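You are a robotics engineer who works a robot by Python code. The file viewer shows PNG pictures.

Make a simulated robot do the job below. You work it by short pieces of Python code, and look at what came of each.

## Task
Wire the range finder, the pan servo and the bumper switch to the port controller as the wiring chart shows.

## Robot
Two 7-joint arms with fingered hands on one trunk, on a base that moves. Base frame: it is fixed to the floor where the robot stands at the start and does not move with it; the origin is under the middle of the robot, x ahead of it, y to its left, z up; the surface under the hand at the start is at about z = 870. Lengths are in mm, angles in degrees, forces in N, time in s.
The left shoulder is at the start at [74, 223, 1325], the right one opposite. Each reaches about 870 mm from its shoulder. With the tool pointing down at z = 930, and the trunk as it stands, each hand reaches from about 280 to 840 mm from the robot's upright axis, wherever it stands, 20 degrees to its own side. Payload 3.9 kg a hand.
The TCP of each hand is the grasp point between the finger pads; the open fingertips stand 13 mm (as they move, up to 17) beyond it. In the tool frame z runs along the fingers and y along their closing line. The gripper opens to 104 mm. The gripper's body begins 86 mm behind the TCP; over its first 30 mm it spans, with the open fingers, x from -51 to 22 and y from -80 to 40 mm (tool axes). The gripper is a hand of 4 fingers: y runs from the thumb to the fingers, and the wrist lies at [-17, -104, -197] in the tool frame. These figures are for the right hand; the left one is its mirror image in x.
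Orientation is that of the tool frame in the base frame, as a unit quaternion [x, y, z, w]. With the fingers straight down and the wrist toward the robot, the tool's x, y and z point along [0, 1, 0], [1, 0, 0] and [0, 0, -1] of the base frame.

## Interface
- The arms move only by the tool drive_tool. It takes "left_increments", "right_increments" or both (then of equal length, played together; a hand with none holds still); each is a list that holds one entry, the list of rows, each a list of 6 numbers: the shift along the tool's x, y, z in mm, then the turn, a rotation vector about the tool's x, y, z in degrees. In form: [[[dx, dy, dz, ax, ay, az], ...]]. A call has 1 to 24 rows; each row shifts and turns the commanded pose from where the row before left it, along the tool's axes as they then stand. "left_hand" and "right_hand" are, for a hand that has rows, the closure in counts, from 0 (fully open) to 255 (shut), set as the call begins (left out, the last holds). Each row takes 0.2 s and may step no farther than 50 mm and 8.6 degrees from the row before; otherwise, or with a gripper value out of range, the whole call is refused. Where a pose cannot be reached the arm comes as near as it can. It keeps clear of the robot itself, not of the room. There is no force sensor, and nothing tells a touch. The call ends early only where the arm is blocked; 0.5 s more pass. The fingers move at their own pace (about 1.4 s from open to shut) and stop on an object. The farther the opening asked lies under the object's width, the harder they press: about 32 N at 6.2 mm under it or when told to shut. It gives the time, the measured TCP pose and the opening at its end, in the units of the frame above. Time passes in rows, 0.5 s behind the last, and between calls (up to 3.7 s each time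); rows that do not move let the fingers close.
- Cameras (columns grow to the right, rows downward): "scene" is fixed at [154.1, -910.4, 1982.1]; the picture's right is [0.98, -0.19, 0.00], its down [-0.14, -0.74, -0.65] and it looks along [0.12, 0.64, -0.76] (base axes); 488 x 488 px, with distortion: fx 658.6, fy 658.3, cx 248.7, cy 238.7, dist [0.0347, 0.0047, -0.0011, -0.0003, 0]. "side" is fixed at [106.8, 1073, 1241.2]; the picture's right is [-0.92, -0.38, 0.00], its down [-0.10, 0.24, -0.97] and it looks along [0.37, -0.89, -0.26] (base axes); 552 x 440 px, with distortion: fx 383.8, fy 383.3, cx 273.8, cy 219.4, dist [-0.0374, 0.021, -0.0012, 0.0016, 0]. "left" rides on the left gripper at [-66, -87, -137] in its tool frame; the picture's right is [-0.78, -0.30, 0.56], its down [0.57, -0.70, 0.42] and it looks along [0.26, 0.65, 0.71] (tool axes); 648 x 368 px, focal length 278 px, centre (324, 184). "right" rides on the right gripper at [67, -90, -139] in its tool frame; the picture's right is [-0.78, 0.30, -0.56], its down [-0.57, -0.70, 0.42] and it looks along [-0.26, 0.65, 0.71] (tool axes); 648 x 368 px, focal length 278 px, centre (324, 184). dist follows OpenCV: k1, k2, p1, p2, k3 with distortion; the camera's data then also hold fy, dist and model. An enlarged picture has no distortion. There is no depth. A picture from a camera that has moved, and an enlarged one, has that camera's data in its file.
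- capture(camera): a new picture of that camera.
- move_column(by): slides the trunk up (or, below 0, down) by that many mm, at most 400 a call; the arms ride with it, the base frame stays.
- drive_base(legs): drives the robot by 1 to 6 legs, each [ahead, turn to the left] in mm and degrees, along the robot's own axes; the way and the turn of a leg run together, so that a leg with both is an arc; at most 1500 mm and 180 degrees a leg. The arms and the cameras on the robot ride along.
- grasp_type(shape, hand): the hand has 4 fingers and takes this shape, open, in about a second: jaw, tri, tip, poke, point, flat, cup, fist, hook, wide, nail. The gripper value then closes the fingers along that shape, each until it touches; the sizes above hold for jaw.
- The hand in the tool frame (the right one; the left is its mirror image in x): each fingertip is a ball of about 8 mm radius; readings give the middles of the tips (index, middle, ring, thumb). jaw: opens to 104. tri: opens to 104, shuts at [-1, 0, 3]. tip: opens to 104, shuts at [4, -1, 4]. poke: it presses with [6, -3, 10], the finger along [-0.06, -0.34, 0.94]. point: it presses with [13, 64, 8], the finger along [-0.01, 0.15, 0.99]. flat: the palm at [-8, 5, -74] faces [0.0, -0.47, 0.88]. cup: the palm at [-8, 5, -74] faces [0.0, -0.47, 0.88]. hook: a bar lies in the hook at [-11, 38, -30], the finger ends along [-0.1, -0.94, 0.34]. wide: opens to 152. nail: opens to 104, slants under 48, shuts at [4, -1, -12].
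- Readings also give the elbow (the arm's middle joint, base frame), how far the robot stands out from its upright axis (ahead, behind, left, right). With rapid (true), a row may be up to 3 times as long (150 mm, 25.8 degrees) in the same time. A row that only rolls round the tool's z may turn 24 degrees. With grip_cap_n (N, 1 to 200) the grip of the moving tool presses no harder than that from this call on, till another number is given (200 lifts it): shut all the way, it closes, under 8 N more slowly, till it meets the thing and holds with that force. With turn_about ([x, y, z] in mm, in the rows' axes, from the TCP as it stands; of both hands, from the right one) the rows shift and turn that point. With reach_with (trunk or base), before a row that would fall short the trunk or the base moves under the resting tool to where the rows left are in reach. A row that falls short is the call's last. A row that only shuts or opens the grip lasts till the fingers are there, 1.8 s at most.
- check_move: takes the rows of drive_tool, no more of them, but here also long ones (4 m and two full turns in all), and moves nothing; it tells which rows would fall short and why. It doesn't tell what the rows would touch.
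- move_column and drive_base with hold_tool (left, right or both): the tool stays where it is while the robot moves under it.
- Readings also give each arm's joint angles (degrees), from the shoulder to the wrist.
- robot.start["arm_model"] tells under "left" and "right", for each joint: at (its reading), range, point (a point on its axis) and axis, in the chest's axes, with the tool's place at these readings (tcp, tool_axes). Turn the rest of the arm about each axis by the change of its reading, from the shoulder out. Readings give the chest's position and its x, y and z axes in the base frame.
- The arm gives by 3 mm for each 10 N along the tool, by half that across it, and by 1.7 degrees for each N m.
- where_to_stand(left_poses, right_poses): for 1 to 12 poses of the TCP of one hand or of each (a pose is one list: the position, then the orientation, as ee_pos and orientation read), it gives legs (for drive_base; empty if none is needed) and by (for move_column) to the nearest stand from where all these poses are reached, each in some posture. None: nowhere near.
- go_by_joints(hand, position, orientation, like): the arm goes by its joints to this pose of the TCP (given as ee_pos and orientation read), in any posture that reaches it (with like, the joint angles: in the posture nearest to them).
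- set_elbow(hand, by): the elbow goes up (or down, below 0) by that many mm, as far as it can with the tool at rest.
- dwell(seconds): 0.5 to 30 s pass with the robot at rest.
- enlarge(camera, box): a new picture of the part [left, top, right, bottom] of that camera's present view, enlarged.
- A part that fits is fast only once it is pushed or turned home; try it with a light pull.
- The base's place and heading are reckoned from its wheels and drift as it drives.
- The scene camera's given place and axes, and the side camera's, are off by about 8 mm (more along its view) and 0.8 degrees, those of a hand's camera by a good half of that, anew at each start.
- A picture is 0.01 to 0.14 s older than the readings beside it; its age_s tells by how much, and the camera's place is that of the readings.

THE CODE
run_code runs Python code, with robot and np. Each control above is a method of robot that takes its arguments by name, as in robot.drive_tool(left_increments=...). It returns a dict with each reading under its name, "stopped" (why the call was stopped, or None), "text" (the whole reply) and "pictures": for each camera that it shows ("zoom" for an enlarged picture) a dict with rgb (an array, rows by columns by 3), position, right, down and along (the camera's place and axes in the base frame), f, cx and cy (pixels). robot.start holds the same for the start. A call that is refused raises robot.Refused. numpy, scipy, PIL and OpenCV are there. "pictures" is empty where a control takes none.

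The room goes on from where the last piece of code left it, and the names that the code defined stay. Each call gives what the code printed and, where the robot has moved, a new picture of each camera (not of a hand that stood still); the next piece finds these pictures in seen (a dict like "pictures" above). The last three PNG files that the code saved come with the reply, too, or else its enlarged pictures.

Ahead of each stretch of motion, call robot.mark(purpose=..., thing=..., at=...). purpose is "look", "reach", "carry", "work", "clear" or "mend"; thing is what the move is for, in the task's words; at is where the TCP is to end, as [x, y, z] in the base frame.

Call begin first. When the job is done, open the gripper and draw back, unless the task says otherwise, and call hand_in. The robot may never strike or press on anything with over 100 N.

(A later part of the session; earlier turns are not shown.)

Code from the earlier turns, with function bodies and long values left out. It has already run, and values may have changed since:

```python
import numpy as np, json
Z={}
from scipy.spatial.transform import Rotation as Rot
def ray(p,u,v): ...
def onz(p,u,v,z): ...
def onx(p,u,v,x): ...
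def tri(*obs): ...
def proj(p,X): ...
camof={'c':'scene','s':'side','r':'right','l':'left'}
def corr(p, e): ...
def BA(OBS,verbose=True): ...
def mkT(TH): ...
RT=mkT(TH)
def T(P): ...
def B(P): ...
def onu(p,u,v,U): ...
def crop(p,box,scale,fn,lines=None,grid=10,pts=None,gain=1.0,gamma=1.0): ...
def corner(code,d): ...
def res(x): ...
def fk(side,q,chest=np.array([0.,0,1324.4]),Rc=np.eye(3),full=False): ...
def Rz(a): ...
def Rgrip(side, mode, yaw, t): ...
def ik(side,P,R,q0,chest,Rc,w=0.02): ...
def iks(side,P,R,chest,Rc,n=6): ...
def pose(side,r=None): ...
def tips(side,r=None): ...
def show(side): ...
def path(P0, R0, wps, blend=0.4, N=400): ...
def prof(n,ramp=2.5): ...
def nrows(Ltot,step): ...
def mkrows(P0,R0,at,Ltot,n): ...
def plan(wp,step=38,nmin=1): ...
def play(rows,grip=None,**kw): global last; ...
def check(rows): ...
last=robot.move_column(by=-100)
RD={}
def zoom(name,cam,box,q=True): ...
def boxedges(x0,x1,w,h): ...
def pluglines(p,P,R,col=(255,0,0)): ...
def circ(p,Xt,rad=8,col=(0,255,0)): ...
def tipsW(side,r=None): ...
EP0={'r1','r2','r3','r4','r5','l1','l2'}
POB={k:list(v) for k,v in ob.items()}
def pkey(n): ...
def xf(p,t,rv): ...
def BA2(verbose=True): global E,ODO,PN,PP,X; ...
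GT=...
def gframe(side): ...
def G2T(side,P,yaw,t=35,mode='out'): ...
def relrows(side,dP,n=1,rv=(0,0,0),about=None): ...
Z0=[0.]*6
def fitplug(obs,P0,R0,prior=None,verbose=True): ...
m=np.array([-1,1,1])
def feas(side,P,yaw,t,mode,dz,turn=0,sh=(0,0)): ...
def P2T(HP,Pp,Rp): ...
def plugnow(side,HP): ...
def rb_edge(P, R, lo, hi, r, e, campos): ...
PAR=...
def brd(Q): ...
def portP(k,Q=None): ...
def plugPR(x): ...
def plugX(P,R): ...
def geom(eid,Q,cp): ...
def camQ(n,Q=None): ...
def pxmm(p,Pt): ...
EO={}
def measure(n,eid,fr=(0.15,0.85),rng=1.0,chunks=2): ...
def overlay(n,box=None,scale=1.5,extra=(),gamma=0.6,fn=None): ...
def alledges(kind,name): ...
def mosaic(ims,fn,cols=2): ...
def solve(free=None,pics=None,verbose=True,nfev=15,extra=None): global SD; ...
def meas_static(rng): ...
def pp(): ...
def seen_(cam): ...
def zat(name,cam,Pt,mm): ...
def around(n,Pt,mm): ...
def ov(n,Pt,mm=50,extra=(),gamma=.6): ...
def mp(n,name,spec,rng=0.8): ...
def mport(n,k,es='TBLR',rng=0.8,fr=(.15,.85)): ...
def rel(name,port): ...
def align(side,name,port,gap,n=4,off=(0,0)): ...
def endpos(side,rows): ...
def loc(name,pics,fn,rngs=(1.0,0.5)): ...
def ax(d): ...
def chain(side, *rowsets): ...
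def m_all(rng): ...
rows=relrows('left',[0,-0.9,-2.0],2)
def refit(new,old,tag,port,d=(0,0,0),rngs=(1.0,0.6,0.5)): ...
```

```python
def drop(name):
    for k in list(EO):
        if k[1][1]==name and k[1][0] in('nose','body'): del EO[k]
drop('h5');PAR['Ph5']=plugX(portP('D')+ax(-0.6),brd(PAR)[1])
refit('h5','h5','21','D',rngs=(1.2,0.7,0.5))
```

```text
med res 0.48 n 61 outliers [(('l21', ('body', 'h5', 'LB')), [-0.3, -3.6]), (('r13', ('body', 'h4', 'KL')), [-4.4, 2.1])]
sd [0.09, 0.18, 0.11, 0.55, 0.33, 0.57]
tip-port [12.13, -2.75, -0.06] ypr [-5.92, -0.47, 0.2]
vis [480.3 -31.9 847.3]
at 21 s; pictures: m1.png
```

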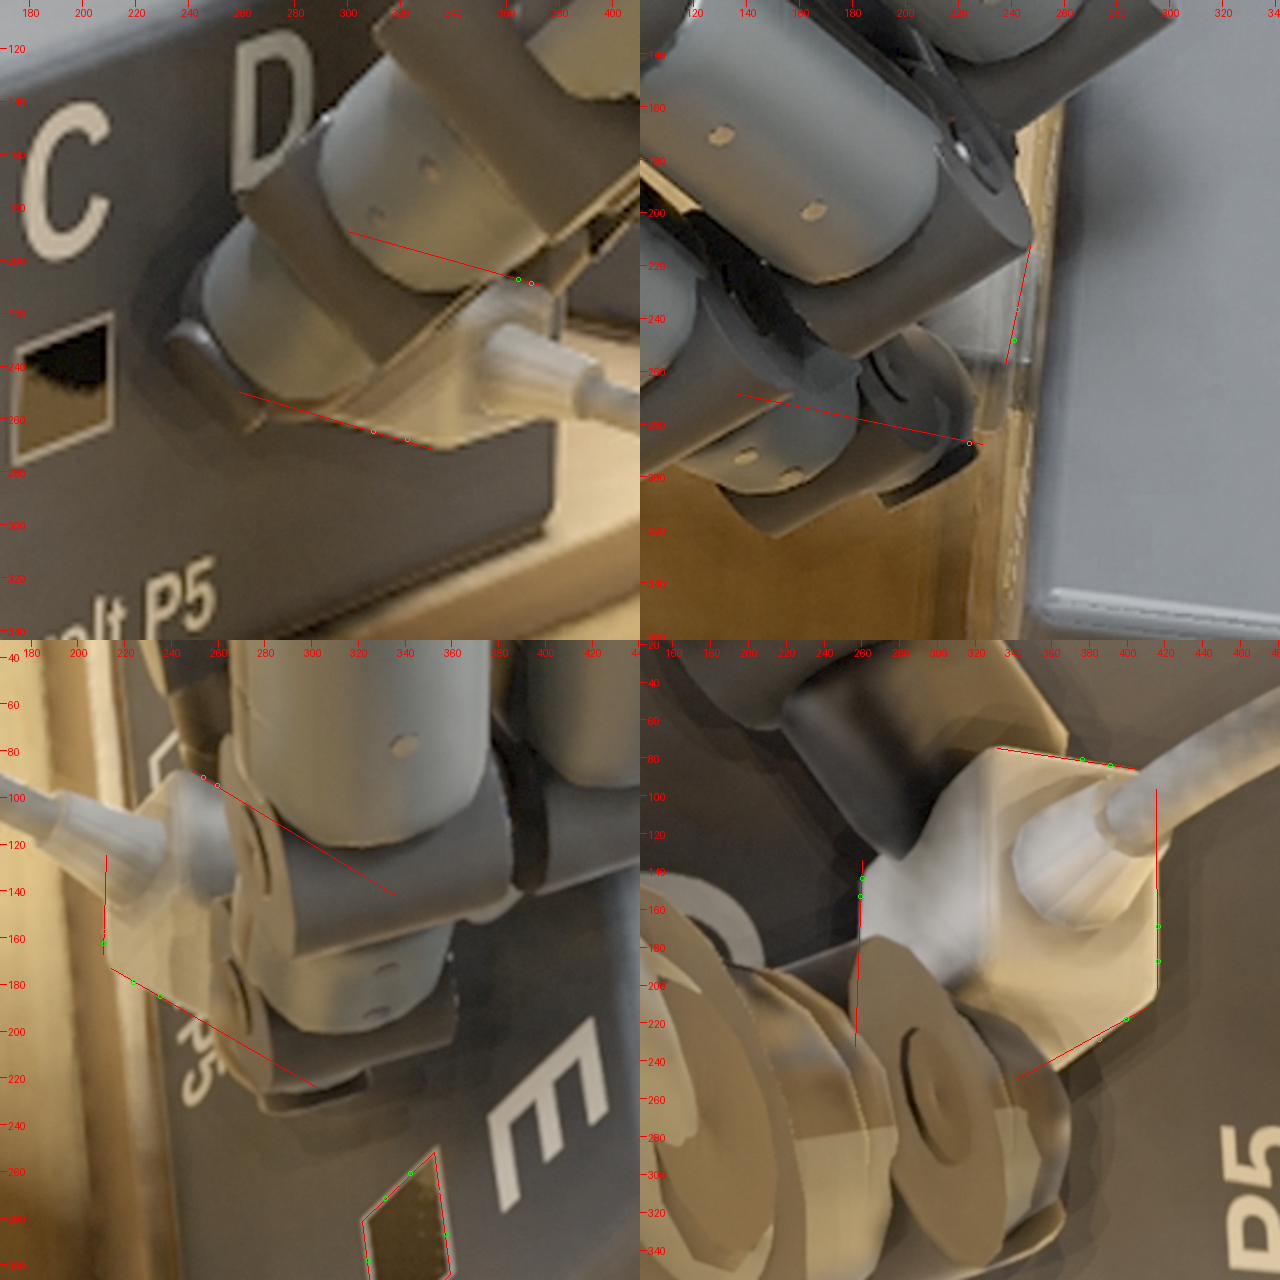

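```python
rows=relrows('left',ax(3.0)+[0,0,-0.8],2)
robot.mark(purpose='work',thing='white lead into port D',at=endpos('left',rows))
play({'left':rows})
def refit(new,tag,port,depth,rngs=(1.0,0.6,0.5),lb='BC',rb='E'):
    drop(new);PAR['P'+new]=plugX(portP(port)+ax(depth-PAR['pd'][0]),brd(PAR)[1]);c=portP(port)
    s,r,cn,l,l2='s'+tag,'r'+tag,'c'+tag,'l'+tag,'l'+tag+'b'
    zat(s,'side',c,75);zat(r,'right',c,75);zat(cn,'scene',c,110);zat(l,'left',c-[8,0,0],45);zoom(l2,'left',[285,265,365,368])
    for k in lb: mport(l2,k,rng=1.2)
    for k in rb: mport(r,k,rng=1.2)
    def m_all(rng):
        mp(s,new,'bLB:.05,.4 bRT:.02,.15',rng)
        mp(r,new,'bLT:.02,.15 bRB:.05,.3 bKB:.05,.3',rng)
        mp(l,new,'bKR:.1,.5 bKB:.6,.95 bLB:.05,.5 bFT:.05,.25',rng)
    loc(new,{s,r,l},m_all,rngs);rel(new,port)
    P,R=pose('left');print('vis',P+T(PAR[('N',pkey(l))][:3]))
    mosaic([ov(n,c-[5,0,0],55 if n[0]!='l' else 42) for n in [s,cn,r,l]],'m1.png')
refit('h6','22','D',12.3)
```

```text
left P [480.2 -32.4 847.2] w 8.0 tips [-7.9, 8.0, 2.9] [2.6, -13.8, 2.6] q [-0.6, 19.9, -48.2, 115.7, -0.3, -41.2, -26.2] stop None chest [-0.7, 1.7, 1223.9]
med res 0.98 n 66 outliers [(('l21', ('body', 'h5', 'LB')), [-0.6, -4.0]), (('l22b', ('port', 'B', 'T')), [-5.9, -5.9]), (('l22b', ('port', 'B', 'B')), [-6.2, -6.7]), (('l22b', ('port', 'C', 'T')), [-5.3, -5.3]), (('l22b', ('port', 'C', 'B')), [-5.7, -6.2]), (('l22b', ('port', 'C', 'L')), [4.2, 4.2]), (('l22b', ('port', 'C', 'R')), [4.8, 4.8])]
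sd [0.12, 0.47, 0.1, 1.36, 0.31, 0.68]
tip-port [12.22, 0.77, -0.13] ypr [1.34, -0.69, 1.53]
vis [480.4 -31.9 846.8]
at 21 s; pictures: scene, side, m1.png
```

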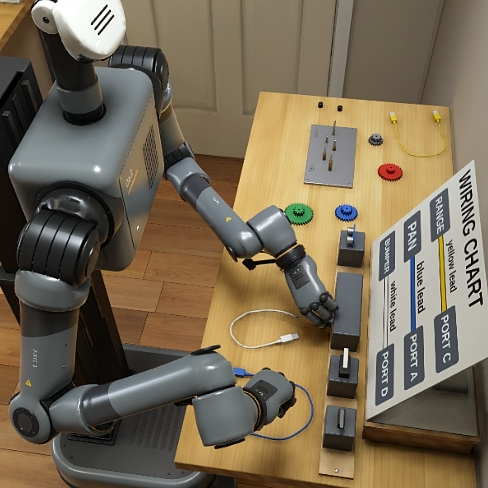

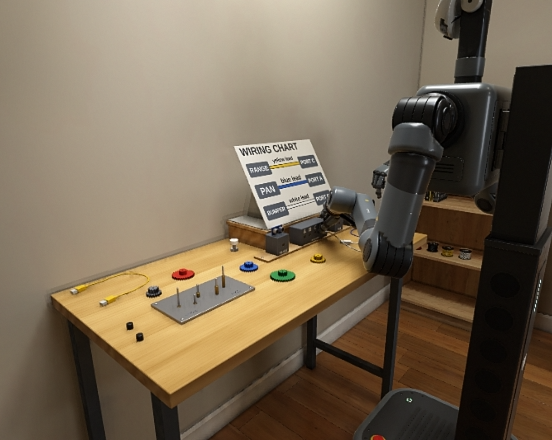

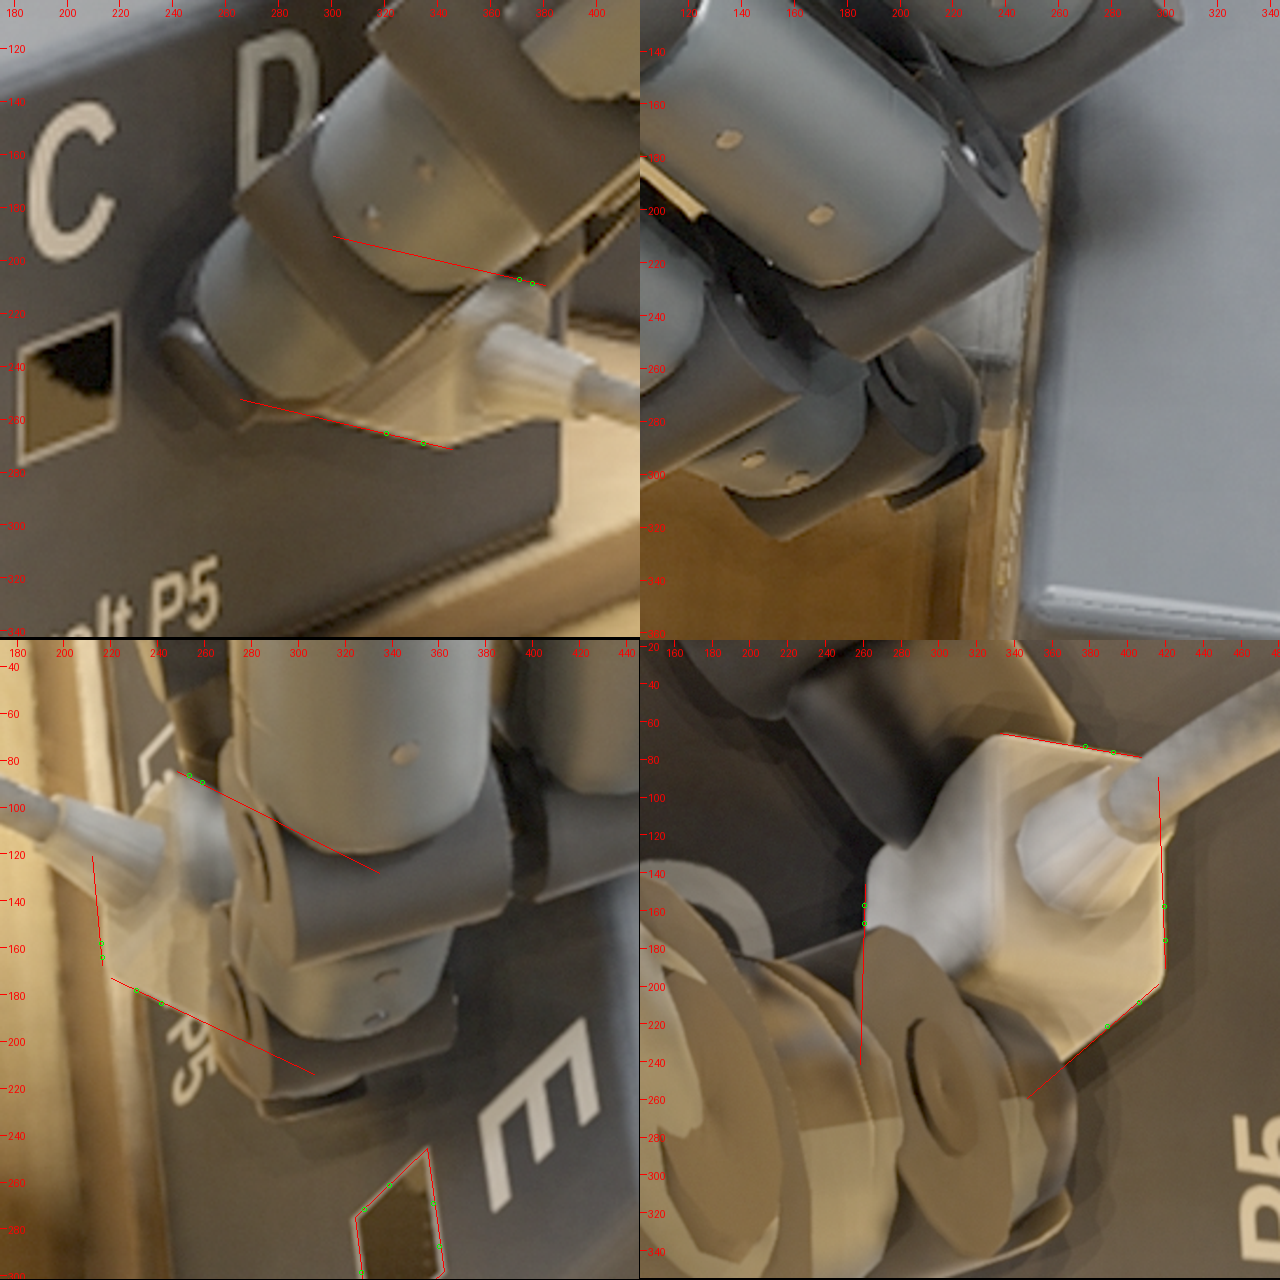

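```python
old={n:PAR.get(('N',pkey(n))) for n in Z if Z[n] is not None and pkey(n)}
for k in [k for k in PAR if isinstance(k,tuple)]: del PAR[k]
def pkey(n):
    c=camof[n[0]]
    return None if c in('scene','side') else (c,)+tuple(np.round(Z[n]['position']*10).astype(int).tolist())
for n,v in old.items():
    if v is not None and any(k[0]==n for k in EO) or (v is not None and n in EP0|{'l3','l4','l5','r6','r7'}): PAR[('N',pkey(n))]=v.copy()
drop('h5')
rows=relrows('left',ax(-5.9)+[0,0.3,0.8],3)
robot.mark(purpose='work',thing='white lead in port D, light pull',at=endpos('left',rows))
play({'left':rows})
refit('h7','23','D',12.2)
```

```text
left P [479.8 -32.2 847.5] w 8.0 tips [-7.9, 8.0, 2.9] [2.6, -13.8, 2.6] q [-1.0, 20.0, -48.2, 116.1, -0.6, -41.1, -26.1] stop None chest [-1.1, -0.7, 1224.2]
med res 0.26 n 42 outliers []
sd [0.11, 0.43, 0.11, 1.24, 0.32, 0.65]
tip-port [12.83, -1.0, 0.23] ypr [-2.33, -0.74, 1.63]
vis [480.2 -32.8 847.2]
at 22 s; pictures: scene, side, m1.png
```

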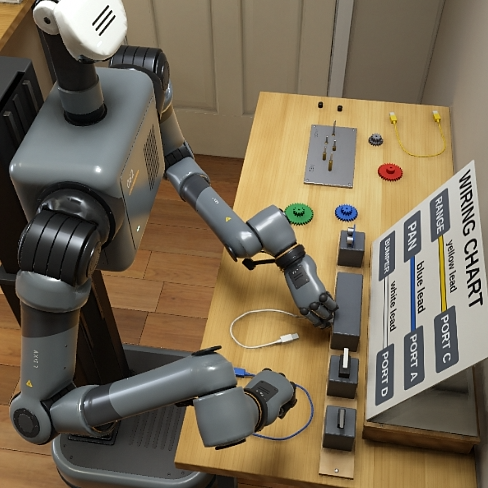

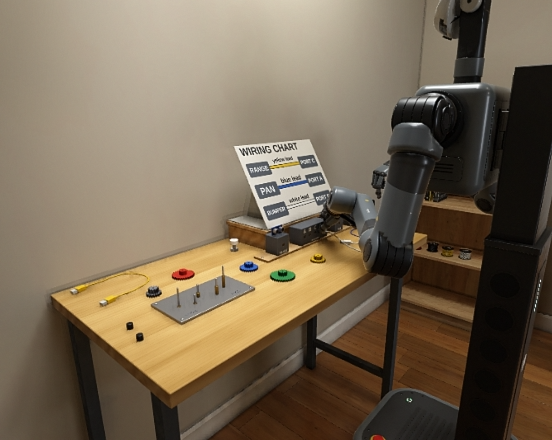

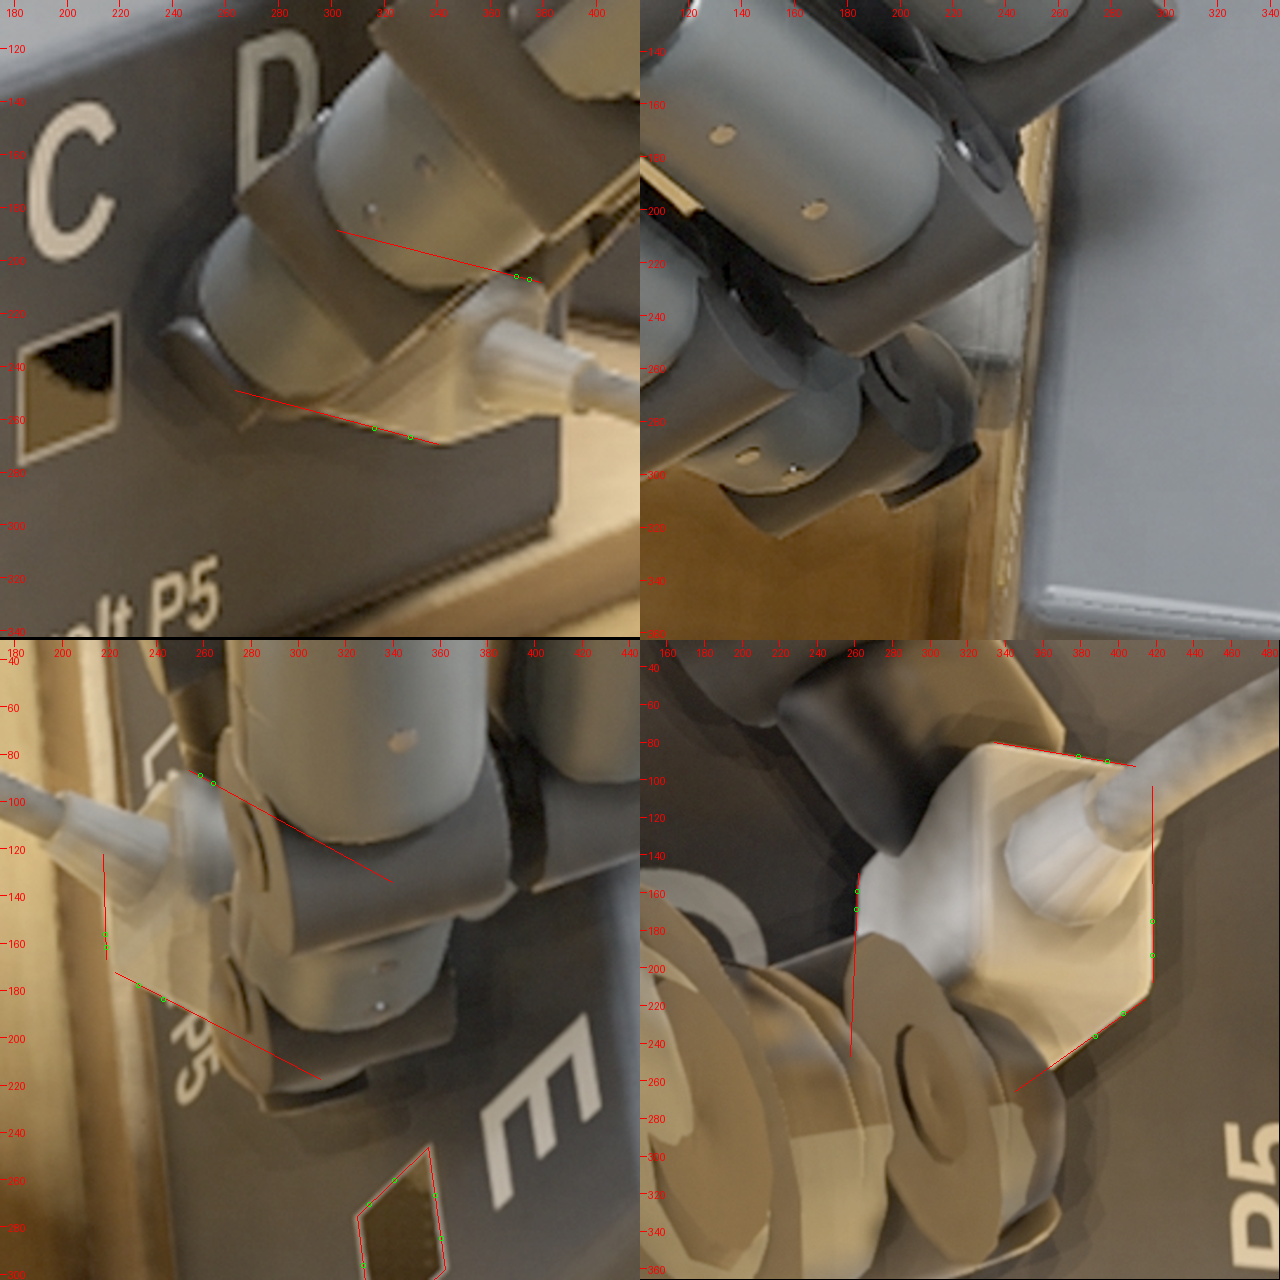

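```python
solve(verbose=True);pp();print(PAR['Py1'],PAR['Pw1'],PAR['Pw2'])
def handplug(name,n,side='left'):
    P,R=pose(side,RD[n]);N=PAR[('N',pkey(n))];Rn=RT.T@Rot.from_rotvec(np.radians(N[3:])).as_matrix()@RT
    cp=T(Z[n]['position']);P=cp+T(N[:3])+Rn@(P-cp);R=Rn@R
    Pp,Rp=plugPR(PAR['P'+name]);return R.T@(Pp-P),R.T@Rp
for nm,n in [('h','l12'),('h2','l13'),('h3','l14')]:
    H=handplug(nm,n);tp=tips('left',RD[n]);print(nm,H[0],np.round(H[1][:,1],3).tolist(),'tips in plug frame',(tp[[0,3]]-H[0])@H[1])
H=handplug('h','l12');yg=-H[1][:,1];o=np.array([-3.9,-1.5,2.9]);GT['left']=(o+13*yg,o-13*yg);GT['right']=(GT['left'][0]*m,GT['left'][1]*m)
for P_,yaw,t in [((614,682,811),100.5,35),((660,680,1050),85,45),((690,700,1200),70,55),((660,680,1250),70,55),((520,400,1260),20,55),((470,15,1250),-30,45),((385,40,1105),-45,35),((345,75,1050),-55,30),((345,125,1000),-55,30),((390,160,945),-30,35)]:
    feas('left',P_,yaw,t,'out',-100)
```

```text
med res 0.3 n 856 outliers [(('c15', ('nose', 'h2', 'FT')), [-3.2, -3.1]), (('r10', ('nose', 'h', 'RB')), [6.0, -0.1]), (('r11', ('body', 'h2', 'LT')), [0.0, -5.5]), (('r13', ('body', 'h4', 'KL')), [-5.2, 1.2]), (('s16', ('body', 'h', 'LB')), [-1.4, 3.1])]
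brd [-0.45, 488.58, 839.99, 870.11, 806.0]
pv [168.71, 58.74, 28.72, -1.3, -31.29, -61.29, -156.28, -261.02]
pdim [13.62, 9.75]
rb [2.77]
xRANGE [196.3, 141.15, 54.27]
xCTRL [76.45, -79.0, 54.27]
xPAN [-128.78, -183.84, 54.33]
xBUMP [-233.78, -288.15, 54.45]
pd [12.81, 11.6, 7.93, 24.11, 14.99, 11.95, 0.39, 1.24]
odo [-0.31, -0.33, -0.19]
Escene [-6.9, 2.5, 10.59, 0.28, -0.39, 0.46]
Eside [-5.83, -2.34, 4.27, -0.63, 0.48, 0.62]
Eright [-3.6, -5.39, -8.31, 0.02, 0.02, 0.33]
Eleft [1.66, -0.63, -14.67, 0.13, -0.4, -0.08]
[611.5 694.4 806.4 100.5  -0.2   0.1] [385.   56.5 805.7  12.    0.4  -0.4] [409.1 -61.2 805.9  12.1   0.4  -0.1]
h [ 2.6  0.8 13.6] [0.298, -0.954, -0.024] tips in plug frame [[-11.9 -12.5   4.5]
 [-11.6  13.6   5.2]]
h2 [ 2.7  1.2 12.6] [0.327, -0.945, -0.029] tips in plug frame [[-11.3 -12.3   3.9]
 [-10.9  14.3   4.4]]
h3 [ 2.2  1.  12.6] [0.346, -0.938, -0.019] tips in plug frame [[-10.9 -12.2   3.3]
 [ -9.7  14.2   4.7]]
left out (614, 682, 811) 100.5 t 35 dz -100 turn 0 [ 28.  36.  -1.  39. -20. -36.  31.] err 0.0 0.0
left out (660, 680, 1050) 85 t 45 dz -100 turn 0 [ 30.  45.   6.  67.   0. -52.  -7.] err 0.0 0.0
left out (690, 700, 1200) 70 t 55 dz -100 turn 0 [ 41.  57.   4.  65.  21. -49. -31.] err 0.0 0.0
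left out (660, 680, 1250) 70 t 55 dz -100 turn 0 [ 40.  58.   9.  76.  22. -59. -32.] err 0.0 0.0
left out (520, 400, 1260) 20 t 55 dz -100 turn 0 [ 22.  39.  37. 132.  63. -91. -52.] err 0.0 0.0
left out (470, 15, 1250) -30 t 45 dz -100 turn 0 [ 45.  27.  -4. 136.  77. -89. -40.] err 0.0 0.0
left out (385, 40, 1105) -45 t 35 dz -100 turn 0 [ 51.  88. -52. 130. -43.  42.  82.] err 0.0 0.0
left out (345, 75, 1050) -55 t 30 dz -100 turn 0 [ 38.  89. -48. 130. -44.  52.  70.] err 0.0 0.0
left out (345, 125, 1000) -55 t 30 dz -100 turn 0 [ 22.  94. -44. 128. -40.  53.  54.] err 0.0 0.0
left out (390, 160, 945) -30 t 35 dz -100 turn 0 [  8. 100. -47. 131. -21.  25.  34.] err 0.0 0.0
at 22 s; pictures: none, as the robot has not moved
```

```python
y=PAR['Py1'];pinY=y[:3]+Rz(y[3])@[-13.5,0,0];pinY[2]=811.5
P,R=pose('left')
hov=G2T('left',pinY+[0,0,30],y[3])
wp=[(P+[-28,3,42],R),G2T('left',(445,150,945),25,35),G2T('left',(570,560,930),85,35),G2T('left',pinY+[0,-10,65],y[3]),hov]
rows=plan({'left':wp},step=42);check(rows)
robot.mark(purpose='clear',thing='white lead in port D',at=B(wp[0][0]).tolist())
play({'left':[Z0]*2},grip={'left':186})
rows=plan({'left':wp},step=42)
robot.mark(purpose='reach',thing='yellow lead',at=B(hov[0]).tolist())
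play(rows)
zat('s24','side',(480,-31,838),100);zat('c24','scene',(480,-31,838),110);zat('r24','right',(480,-31,838),80)
zat('s25','side',pinY+[0,5,5],80);zat('c25','scene',pinY+[0,5,0],110);zat('l25','left',pinY+[0,5,0],70)
ex=alledges('nose','y1')+alledges('body','y1')
mosaic([ov(n,(478,-31,838),60) for n in ['s24','c24','r24']]+[ov(n,y[:3]+[0,0,8],65,extra=ex) for n in ['s25','c25','l25']],'m1.png',cols=3)
```

```text
23 rows: every row is in reach
left fingertips at the last pose, as now bent (base frame): [[815.0, 438.0, 839.0], [795.0, 418.0, 896.0], [789.0, 430.0, 912.0], [791.0, 443.0, 841.0]]
left P [479.6 -33.1 845.7] w 31.4 tips [-9.1, 23.4, 4.4] [-0.3, -23.3, 2.8] q [-1.4, 19.4, -47.8, 116.0, -0.2, -41.0, -27.4] stop None chest [0.5, -0.7, 1223.7]
left P [612.8 684.4 843.6] w 29.5 tips [-9.4, 21.1, 4.7] [-0.3, -23.3, 2.8] q [26.9, 32.5, 9.5, 46.4, -21.7, -40.5, 20.1] stop None chest [-0.1, -0.7, 1223.6]
at 29 s; pictures: scene, left, side, m1.png
```

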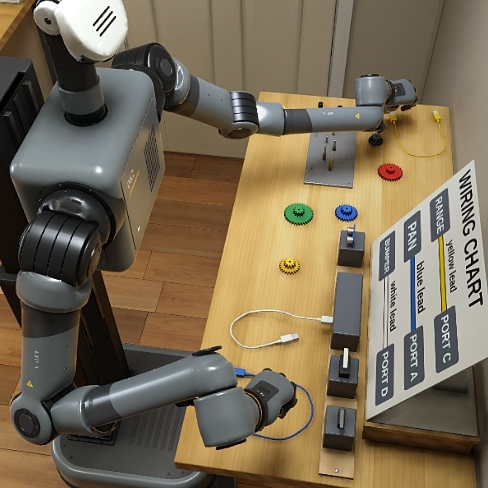

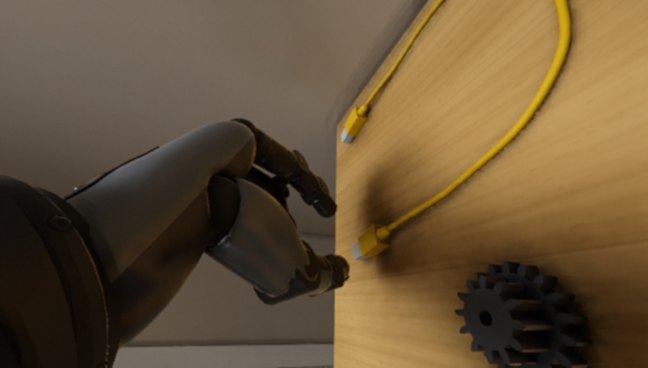

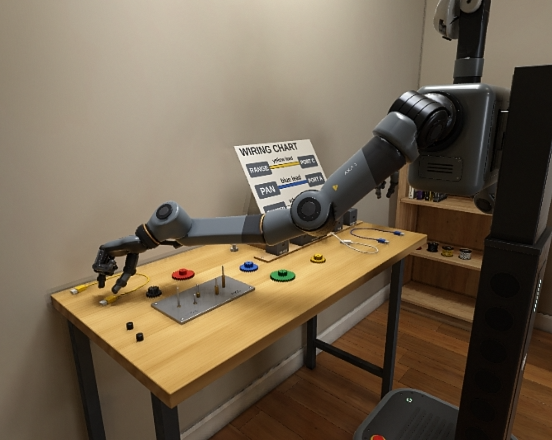

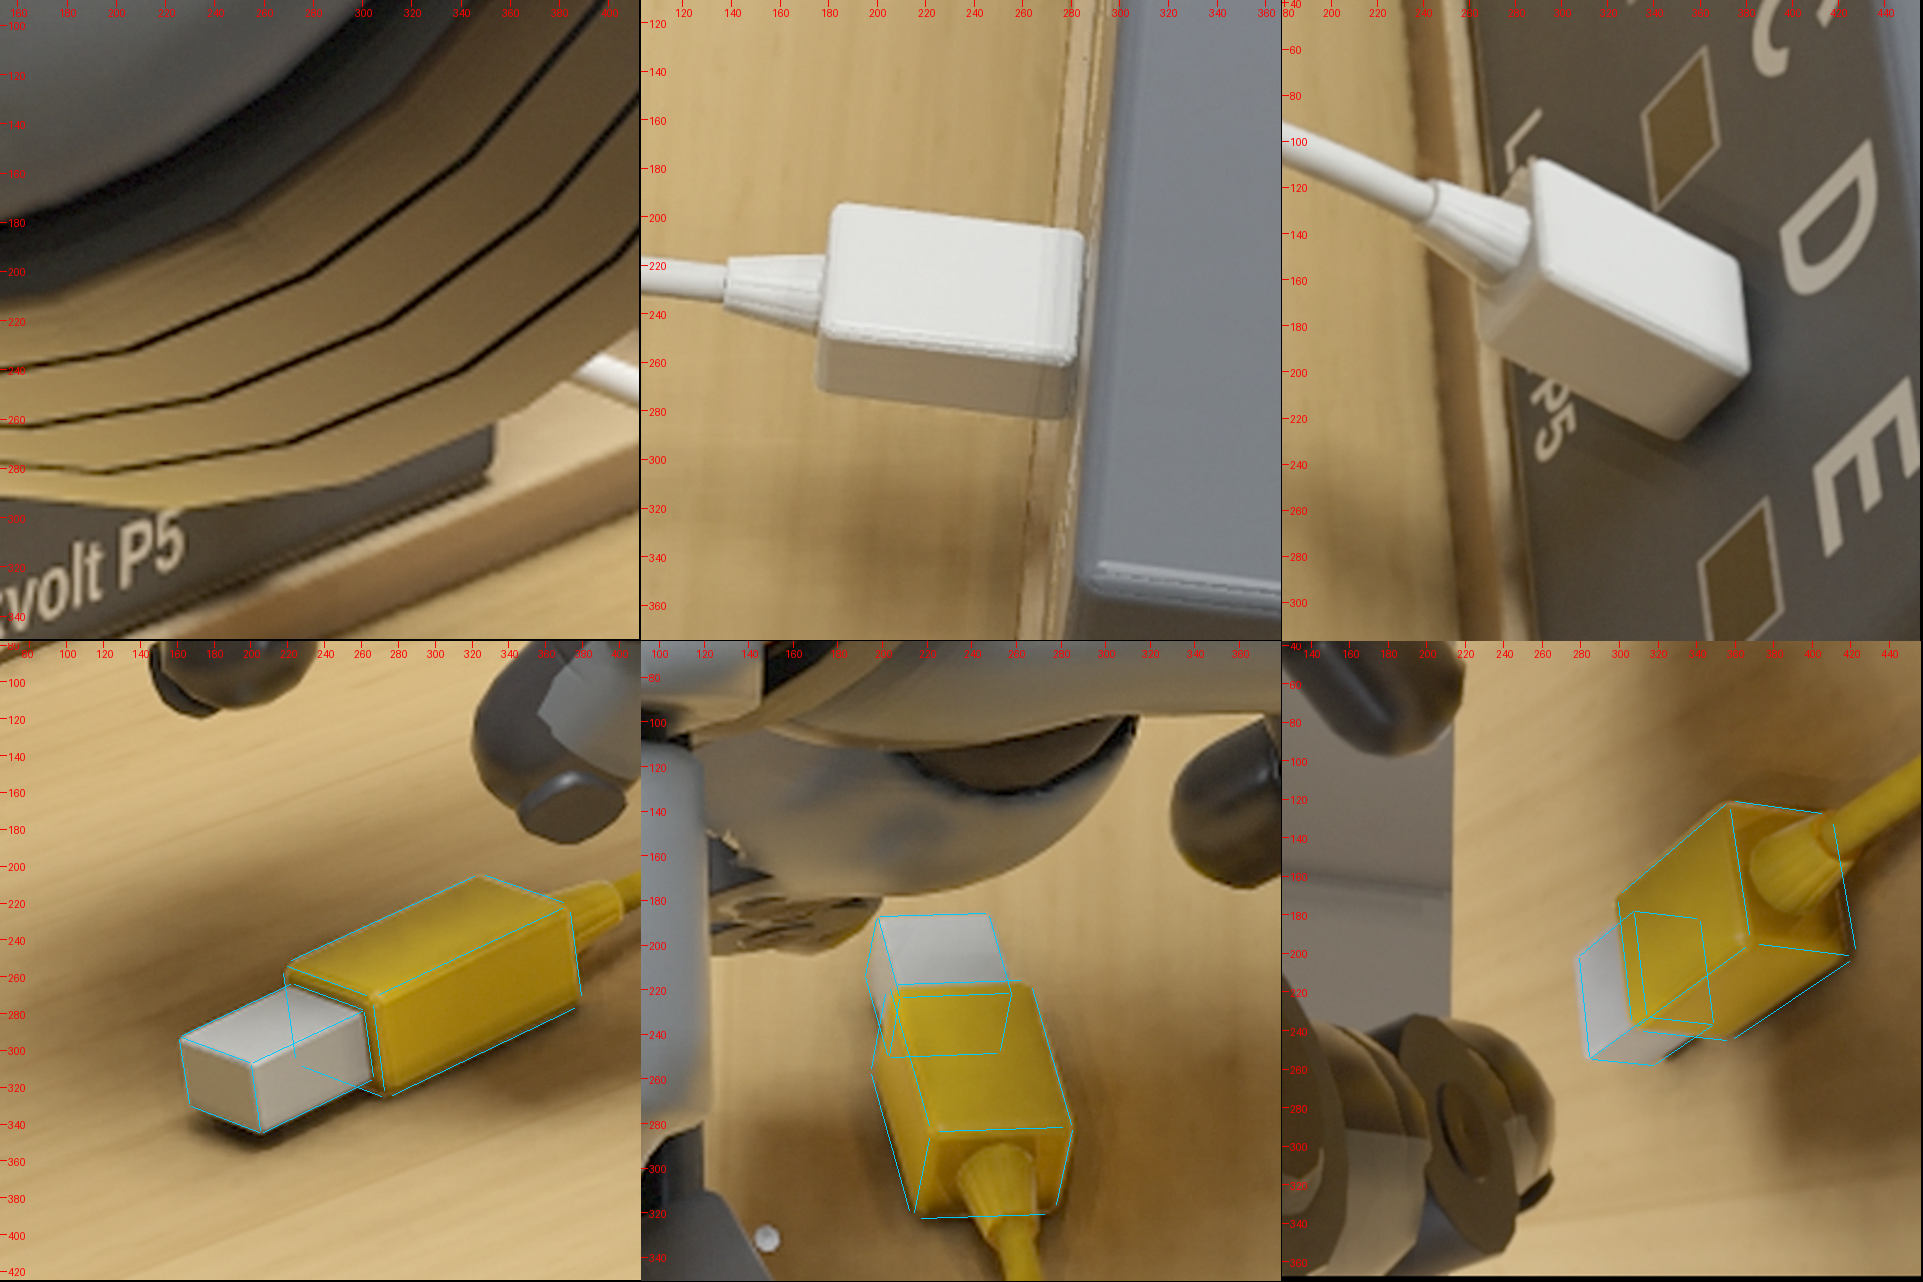

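```python
def pickpose(side,x,t=35,mode='out',back=13.5,clear=11.4):
    Pp,Rp=plugPR(x);pin=Pp+Rz(x[3])@[-back,0,0];pin[2]=Pp[2]+5
    P,R=G2T(side,pin,x[3],t,mode);tw=P+tips(side)@R.T
    P=P+[0,0,Pp[2]-6+clear-tw[[0,3],2].min()];print('tips at pick',(P+tips(side)@R.T)[[0,3]])
    return P,R
tg=pickpose('left',PAR['Py1'])
rows=plan({'left':[tg]},step=12)
robot.mark(purpose='reach',thing='yellow lead',at=B(tg[0]).tolist())
play(rows);print(tg[0],tipsW('left')[[0,3]])
zat('s26','side',pinY+[0,5,0],70);zat('l26','left',pinY+[0,0,-3],55)
mosaic([ov(n,y[:3]+[0,-8,3],55,extra=ex) for n in ['s26','l26']],'m1.png')
```

```text
tips at pick [[636.5 687.3 813.7]
 [592.9 674.9 811.8]]
left P [612.9 682.7 818.6] w 29.5 tips [-9.4, 21.1, 4.7] [-0.3, -23.3, 2.8] q [28.0, 32.0, 8.2, 40.0, -25.9, -35.7, 25.9] stop None chest [-0.2, -0.9, 1223.6]
[613.9 682.9 818.7] [[635.5 687.1 813.7]
 [591.9 674.8 811.7]]
at 30 s; pictures: scene, left, side, m1.png
```

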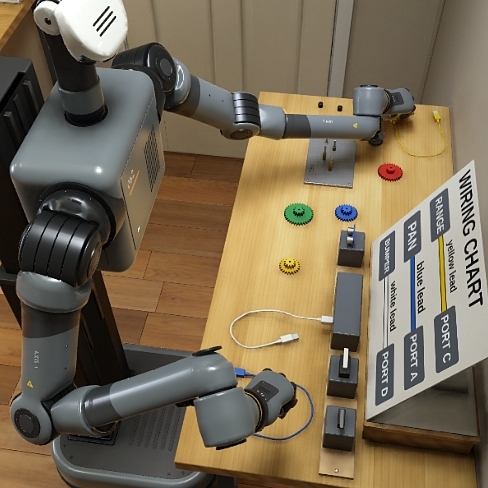

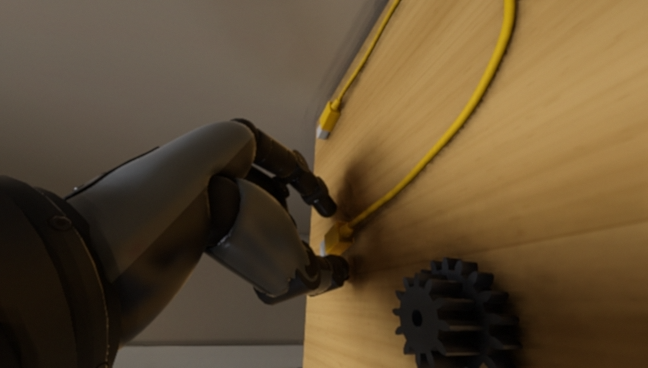

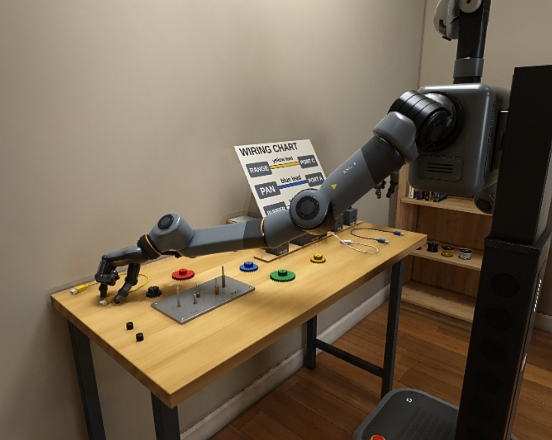

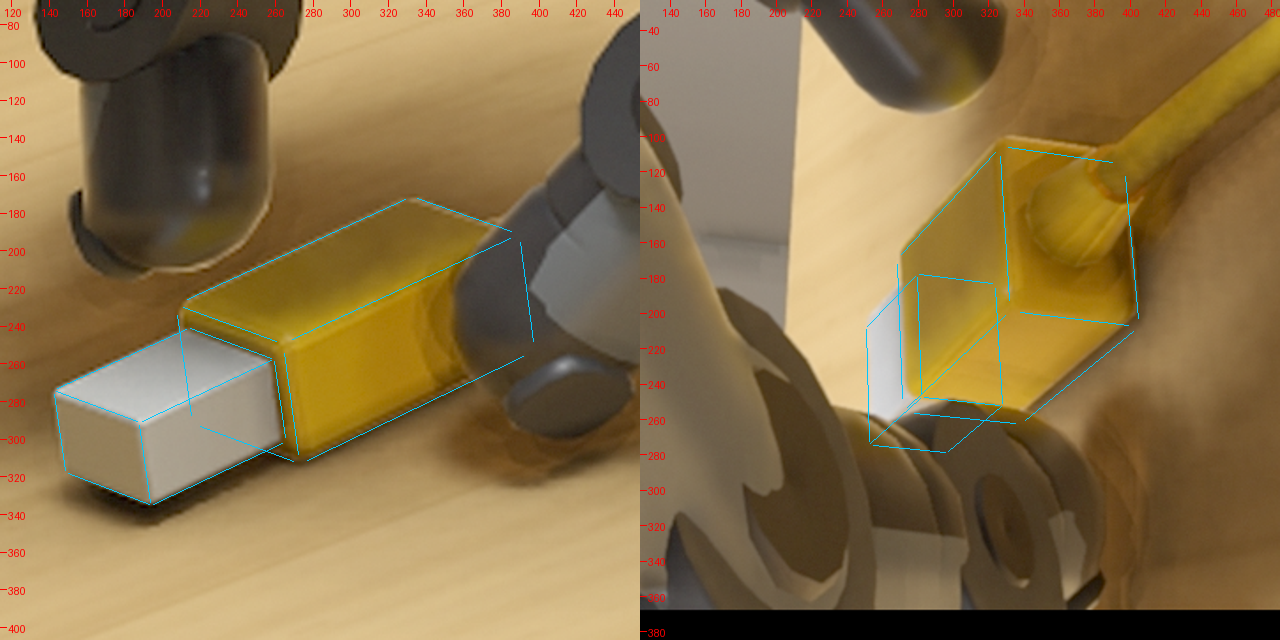

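```python
robot.mark(purpose='reach',thing='yellow lead',at=B(pose('left')[0]+[0,0,-2]).tolist())
play({'left':relrows('left',[0.3,0,-2.0],2)+[Z0]*2},grip={'left':255},grip_cap_n=22);print(tipsW('left')[[0,3]])
zat('s27','side',pinY+[0,5,0],70);zat('l27','left',pinY+[0,0,-3],55)
mosaic([ov(n,y[:3]+[0,-8,3],55,extra=ex) for n in ['s27','l27']],'m1.png')
wpY=[G2T('left',pinY+[0,0,30],y[3],35),G2T('left',(655,690,1020),88,45),G2T('left',(705,715,1170),70,55),G2T('left',(700,705,1260),65,55)]
check(plan({'left':wpY},step=30))
```

```text
left P [615.  683.  817.3] w 9.4 tips [-6.8, 8.1, 3.5] [1.9, -16.1, 1.4] q [28.4, 32.0, 8.0, 39.1, -26.3, -35.3, 26.4] stop None chest [-0.2, -0.9, 1223.6]
[[625.  683.3 812.3]
 [599.7 678.7 814.1]]
18 rows: every row is in reach
left fingertips at the last pose, as now bent (base frame): [[900.0, 429.0, 1259.0], [862.0, 416.0, 1301.0], [858.0, 424.0, 1319.0], [883.0, 446.0, 1263.0]]
at 31 s; pictures: scene, left, side, m1.png
```

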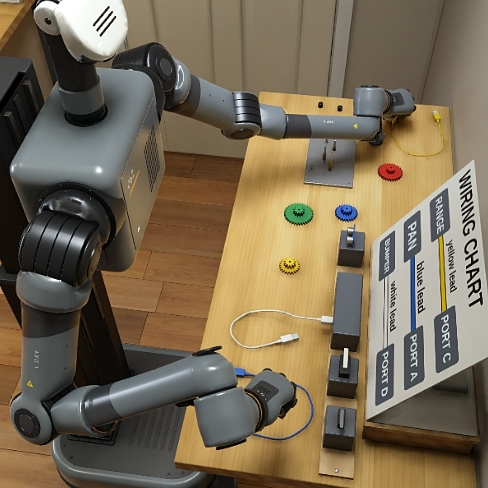

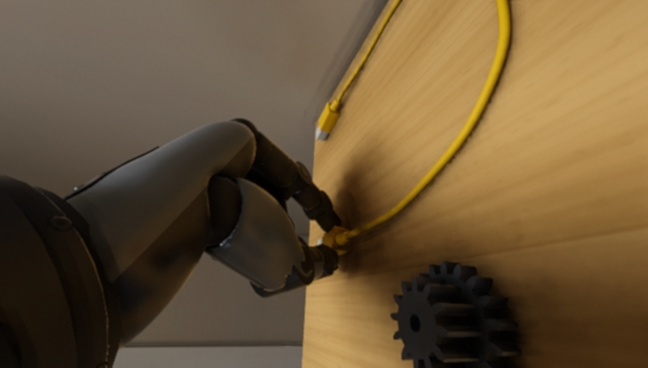

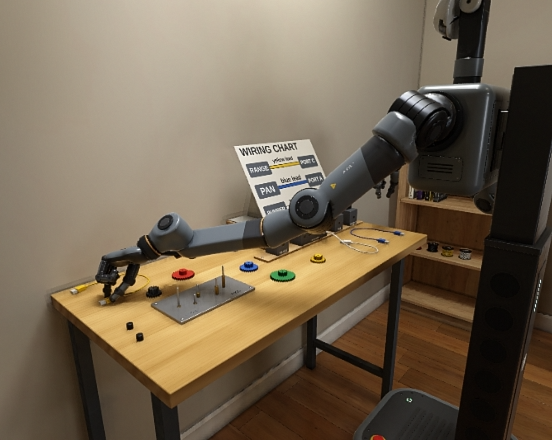

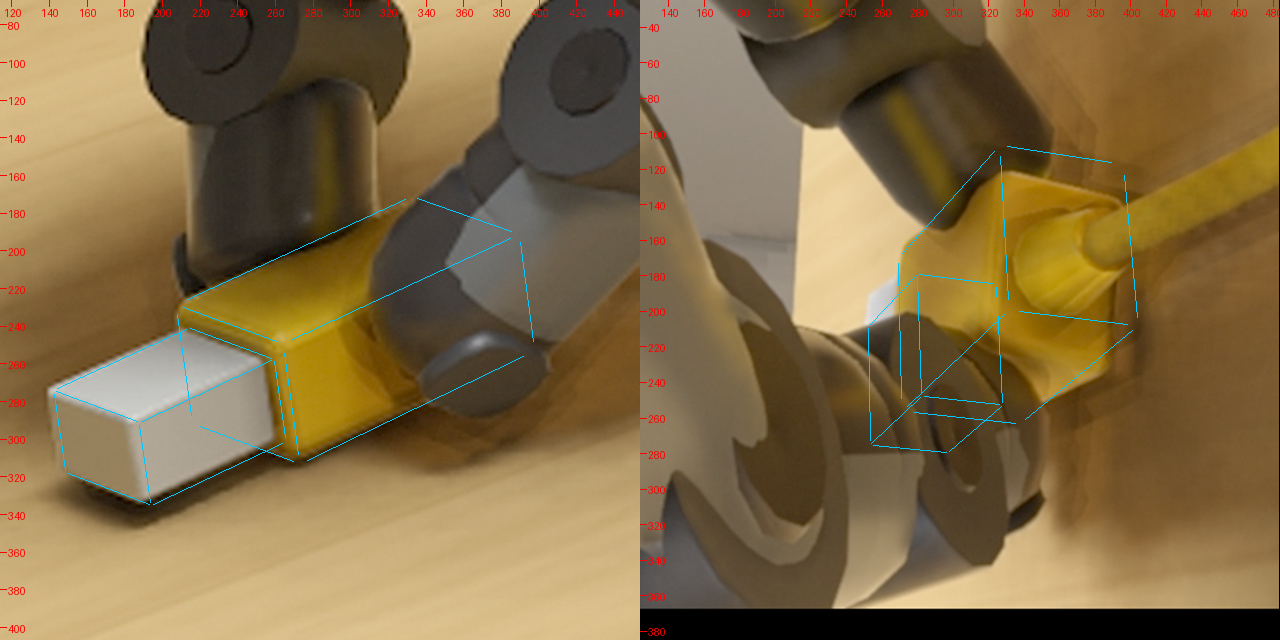

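```python
POB['g']=[('s27','nFRT',139,273),('s27','nFLT',184,289),('s27','nFLB',189,334),('s27','nFRB',144,317),('s27','bFRT',206,225),('s27','bFLT',263,246),('s27','bFLB',270,313),('l27','bRRT',325,119),('l27','bFRT',269,163),('l27','bRLB',387,228),('l27','nFRT',251,193)]
PAR['Pg']=PAR['Py1'].copy();PAR[('N',pkey('l27'))]=np.zeros(6)
solve(['Pg',('N',pkey('l27'))],pics={'s27','l27'})
def m_all(rng):
    mp('s27','g','nFR nFT nFL nFB nRT nLT nLB bRT:.6,.95 bLB:.6,.95',rng)
    mp('l27','g','bKR:.1,.5 bKB:.6,.95 bLB:.05,.4 bRT:.75,.98 bFT:.05,.35 nRT:.6,.95',rng)
m_all(0.8);del POB['g'];loc('g',{'s27','l27'},m_all,(0.7,0.5));print(PAR['Pg'],PAR[('N',pkey('l27'))])
H=handplug('g','l27');print('tips in plug frame',(tips('left')[[0,3]]-H[0])@H[1])
mosaic([ov(n,y[:3]+[0,-8,3],55) for n in ['s27','l27']],'m1.png')
```

```text
med res 0.63 n 22 outliers [(('g', 'l27', 'bRLB'), [3.4, 0.1]), (('g', 's27', 'nFLT'), [-3.1, -0.2])]
med res 0.72 n 26 outliers [(('s27', ('nose', 'g', 'FR')), [-3.1, -1.2]), (('s27', ('nose', 'g', 'FB')), [-1.3, -4.0])]
sd [0.57, 0.23, 0.29, 0.41, 0.28, 0.46]
[611.9 694.6 806.6  92.2   3.1   2.3] [-0.2 -0.1 -0.1  0.  -0.   0. ]
tips in plug frame [[-12.2 -12.3   5.6]
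 [-16.   13.2   6.1]]
at 31 s; pictures: m1.png
```

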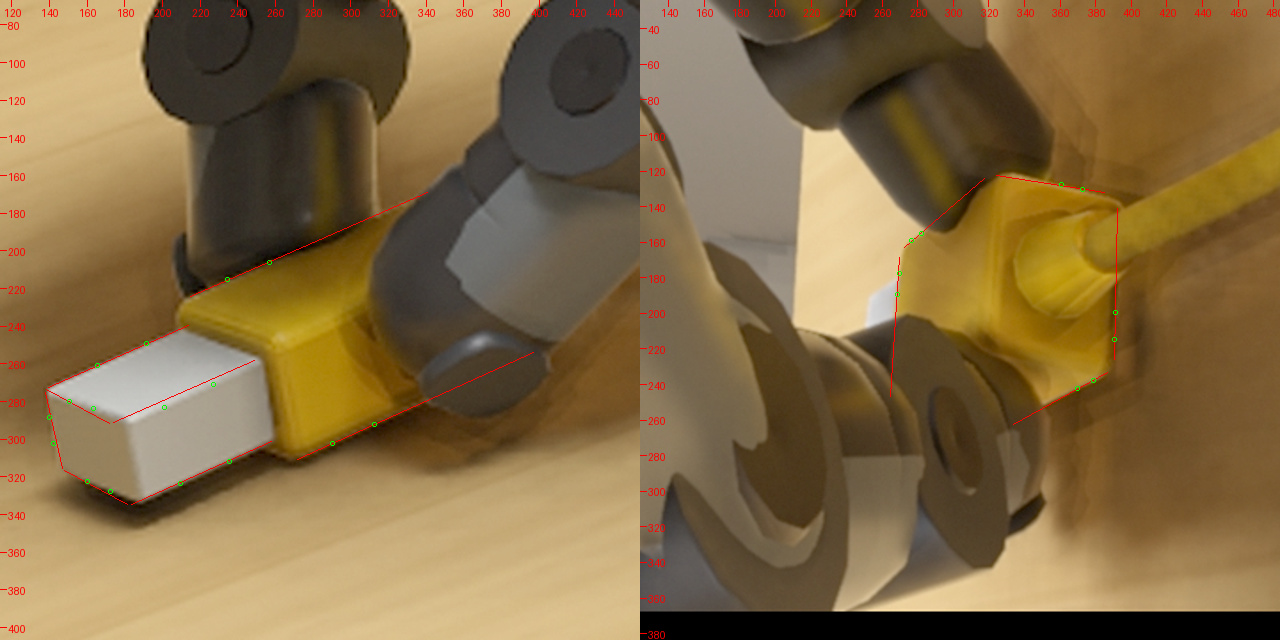

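```python
wp=[wpY[0],G2T('left',(640,688,930),94,40)]
robot.mark(purpose='carry',thing='yellow lead to the range finder',at=B(wp[-1][0]).tolist())
play(plan({'left':wp},step=22))
P,R=pose('left');H=handplug('h','l12');Pp,Rp=plugnow('left',H)
PAR['Pg2']=plugX(Pp,Rp);ex=alledges('nose','g2')+alledges('body','g2')
zat('s28','side',Pp,70);zat('l28','left',Pp-Rp[:,0]*10,50);zat('c28','scene',Pp,100)
mosaic([ov(n,Pp-Rp[:,0]*6,55,extra=ex) for n in ['s28','l28','c28']],'m1.png',cols=3)
```

```text
left P [638.6 689.8 934.3] w 6.3 tips [-6.8, 8.1, 3.5] [2.8, -14.0, 2.2] q [28.4, 36.4, 9.3, 55.6, -14.1, -45.1, 6.7] stop None chest [-0.3, -0.9, 1223.6]
at 33 s; pictures: scene, left, side, m1.png
```

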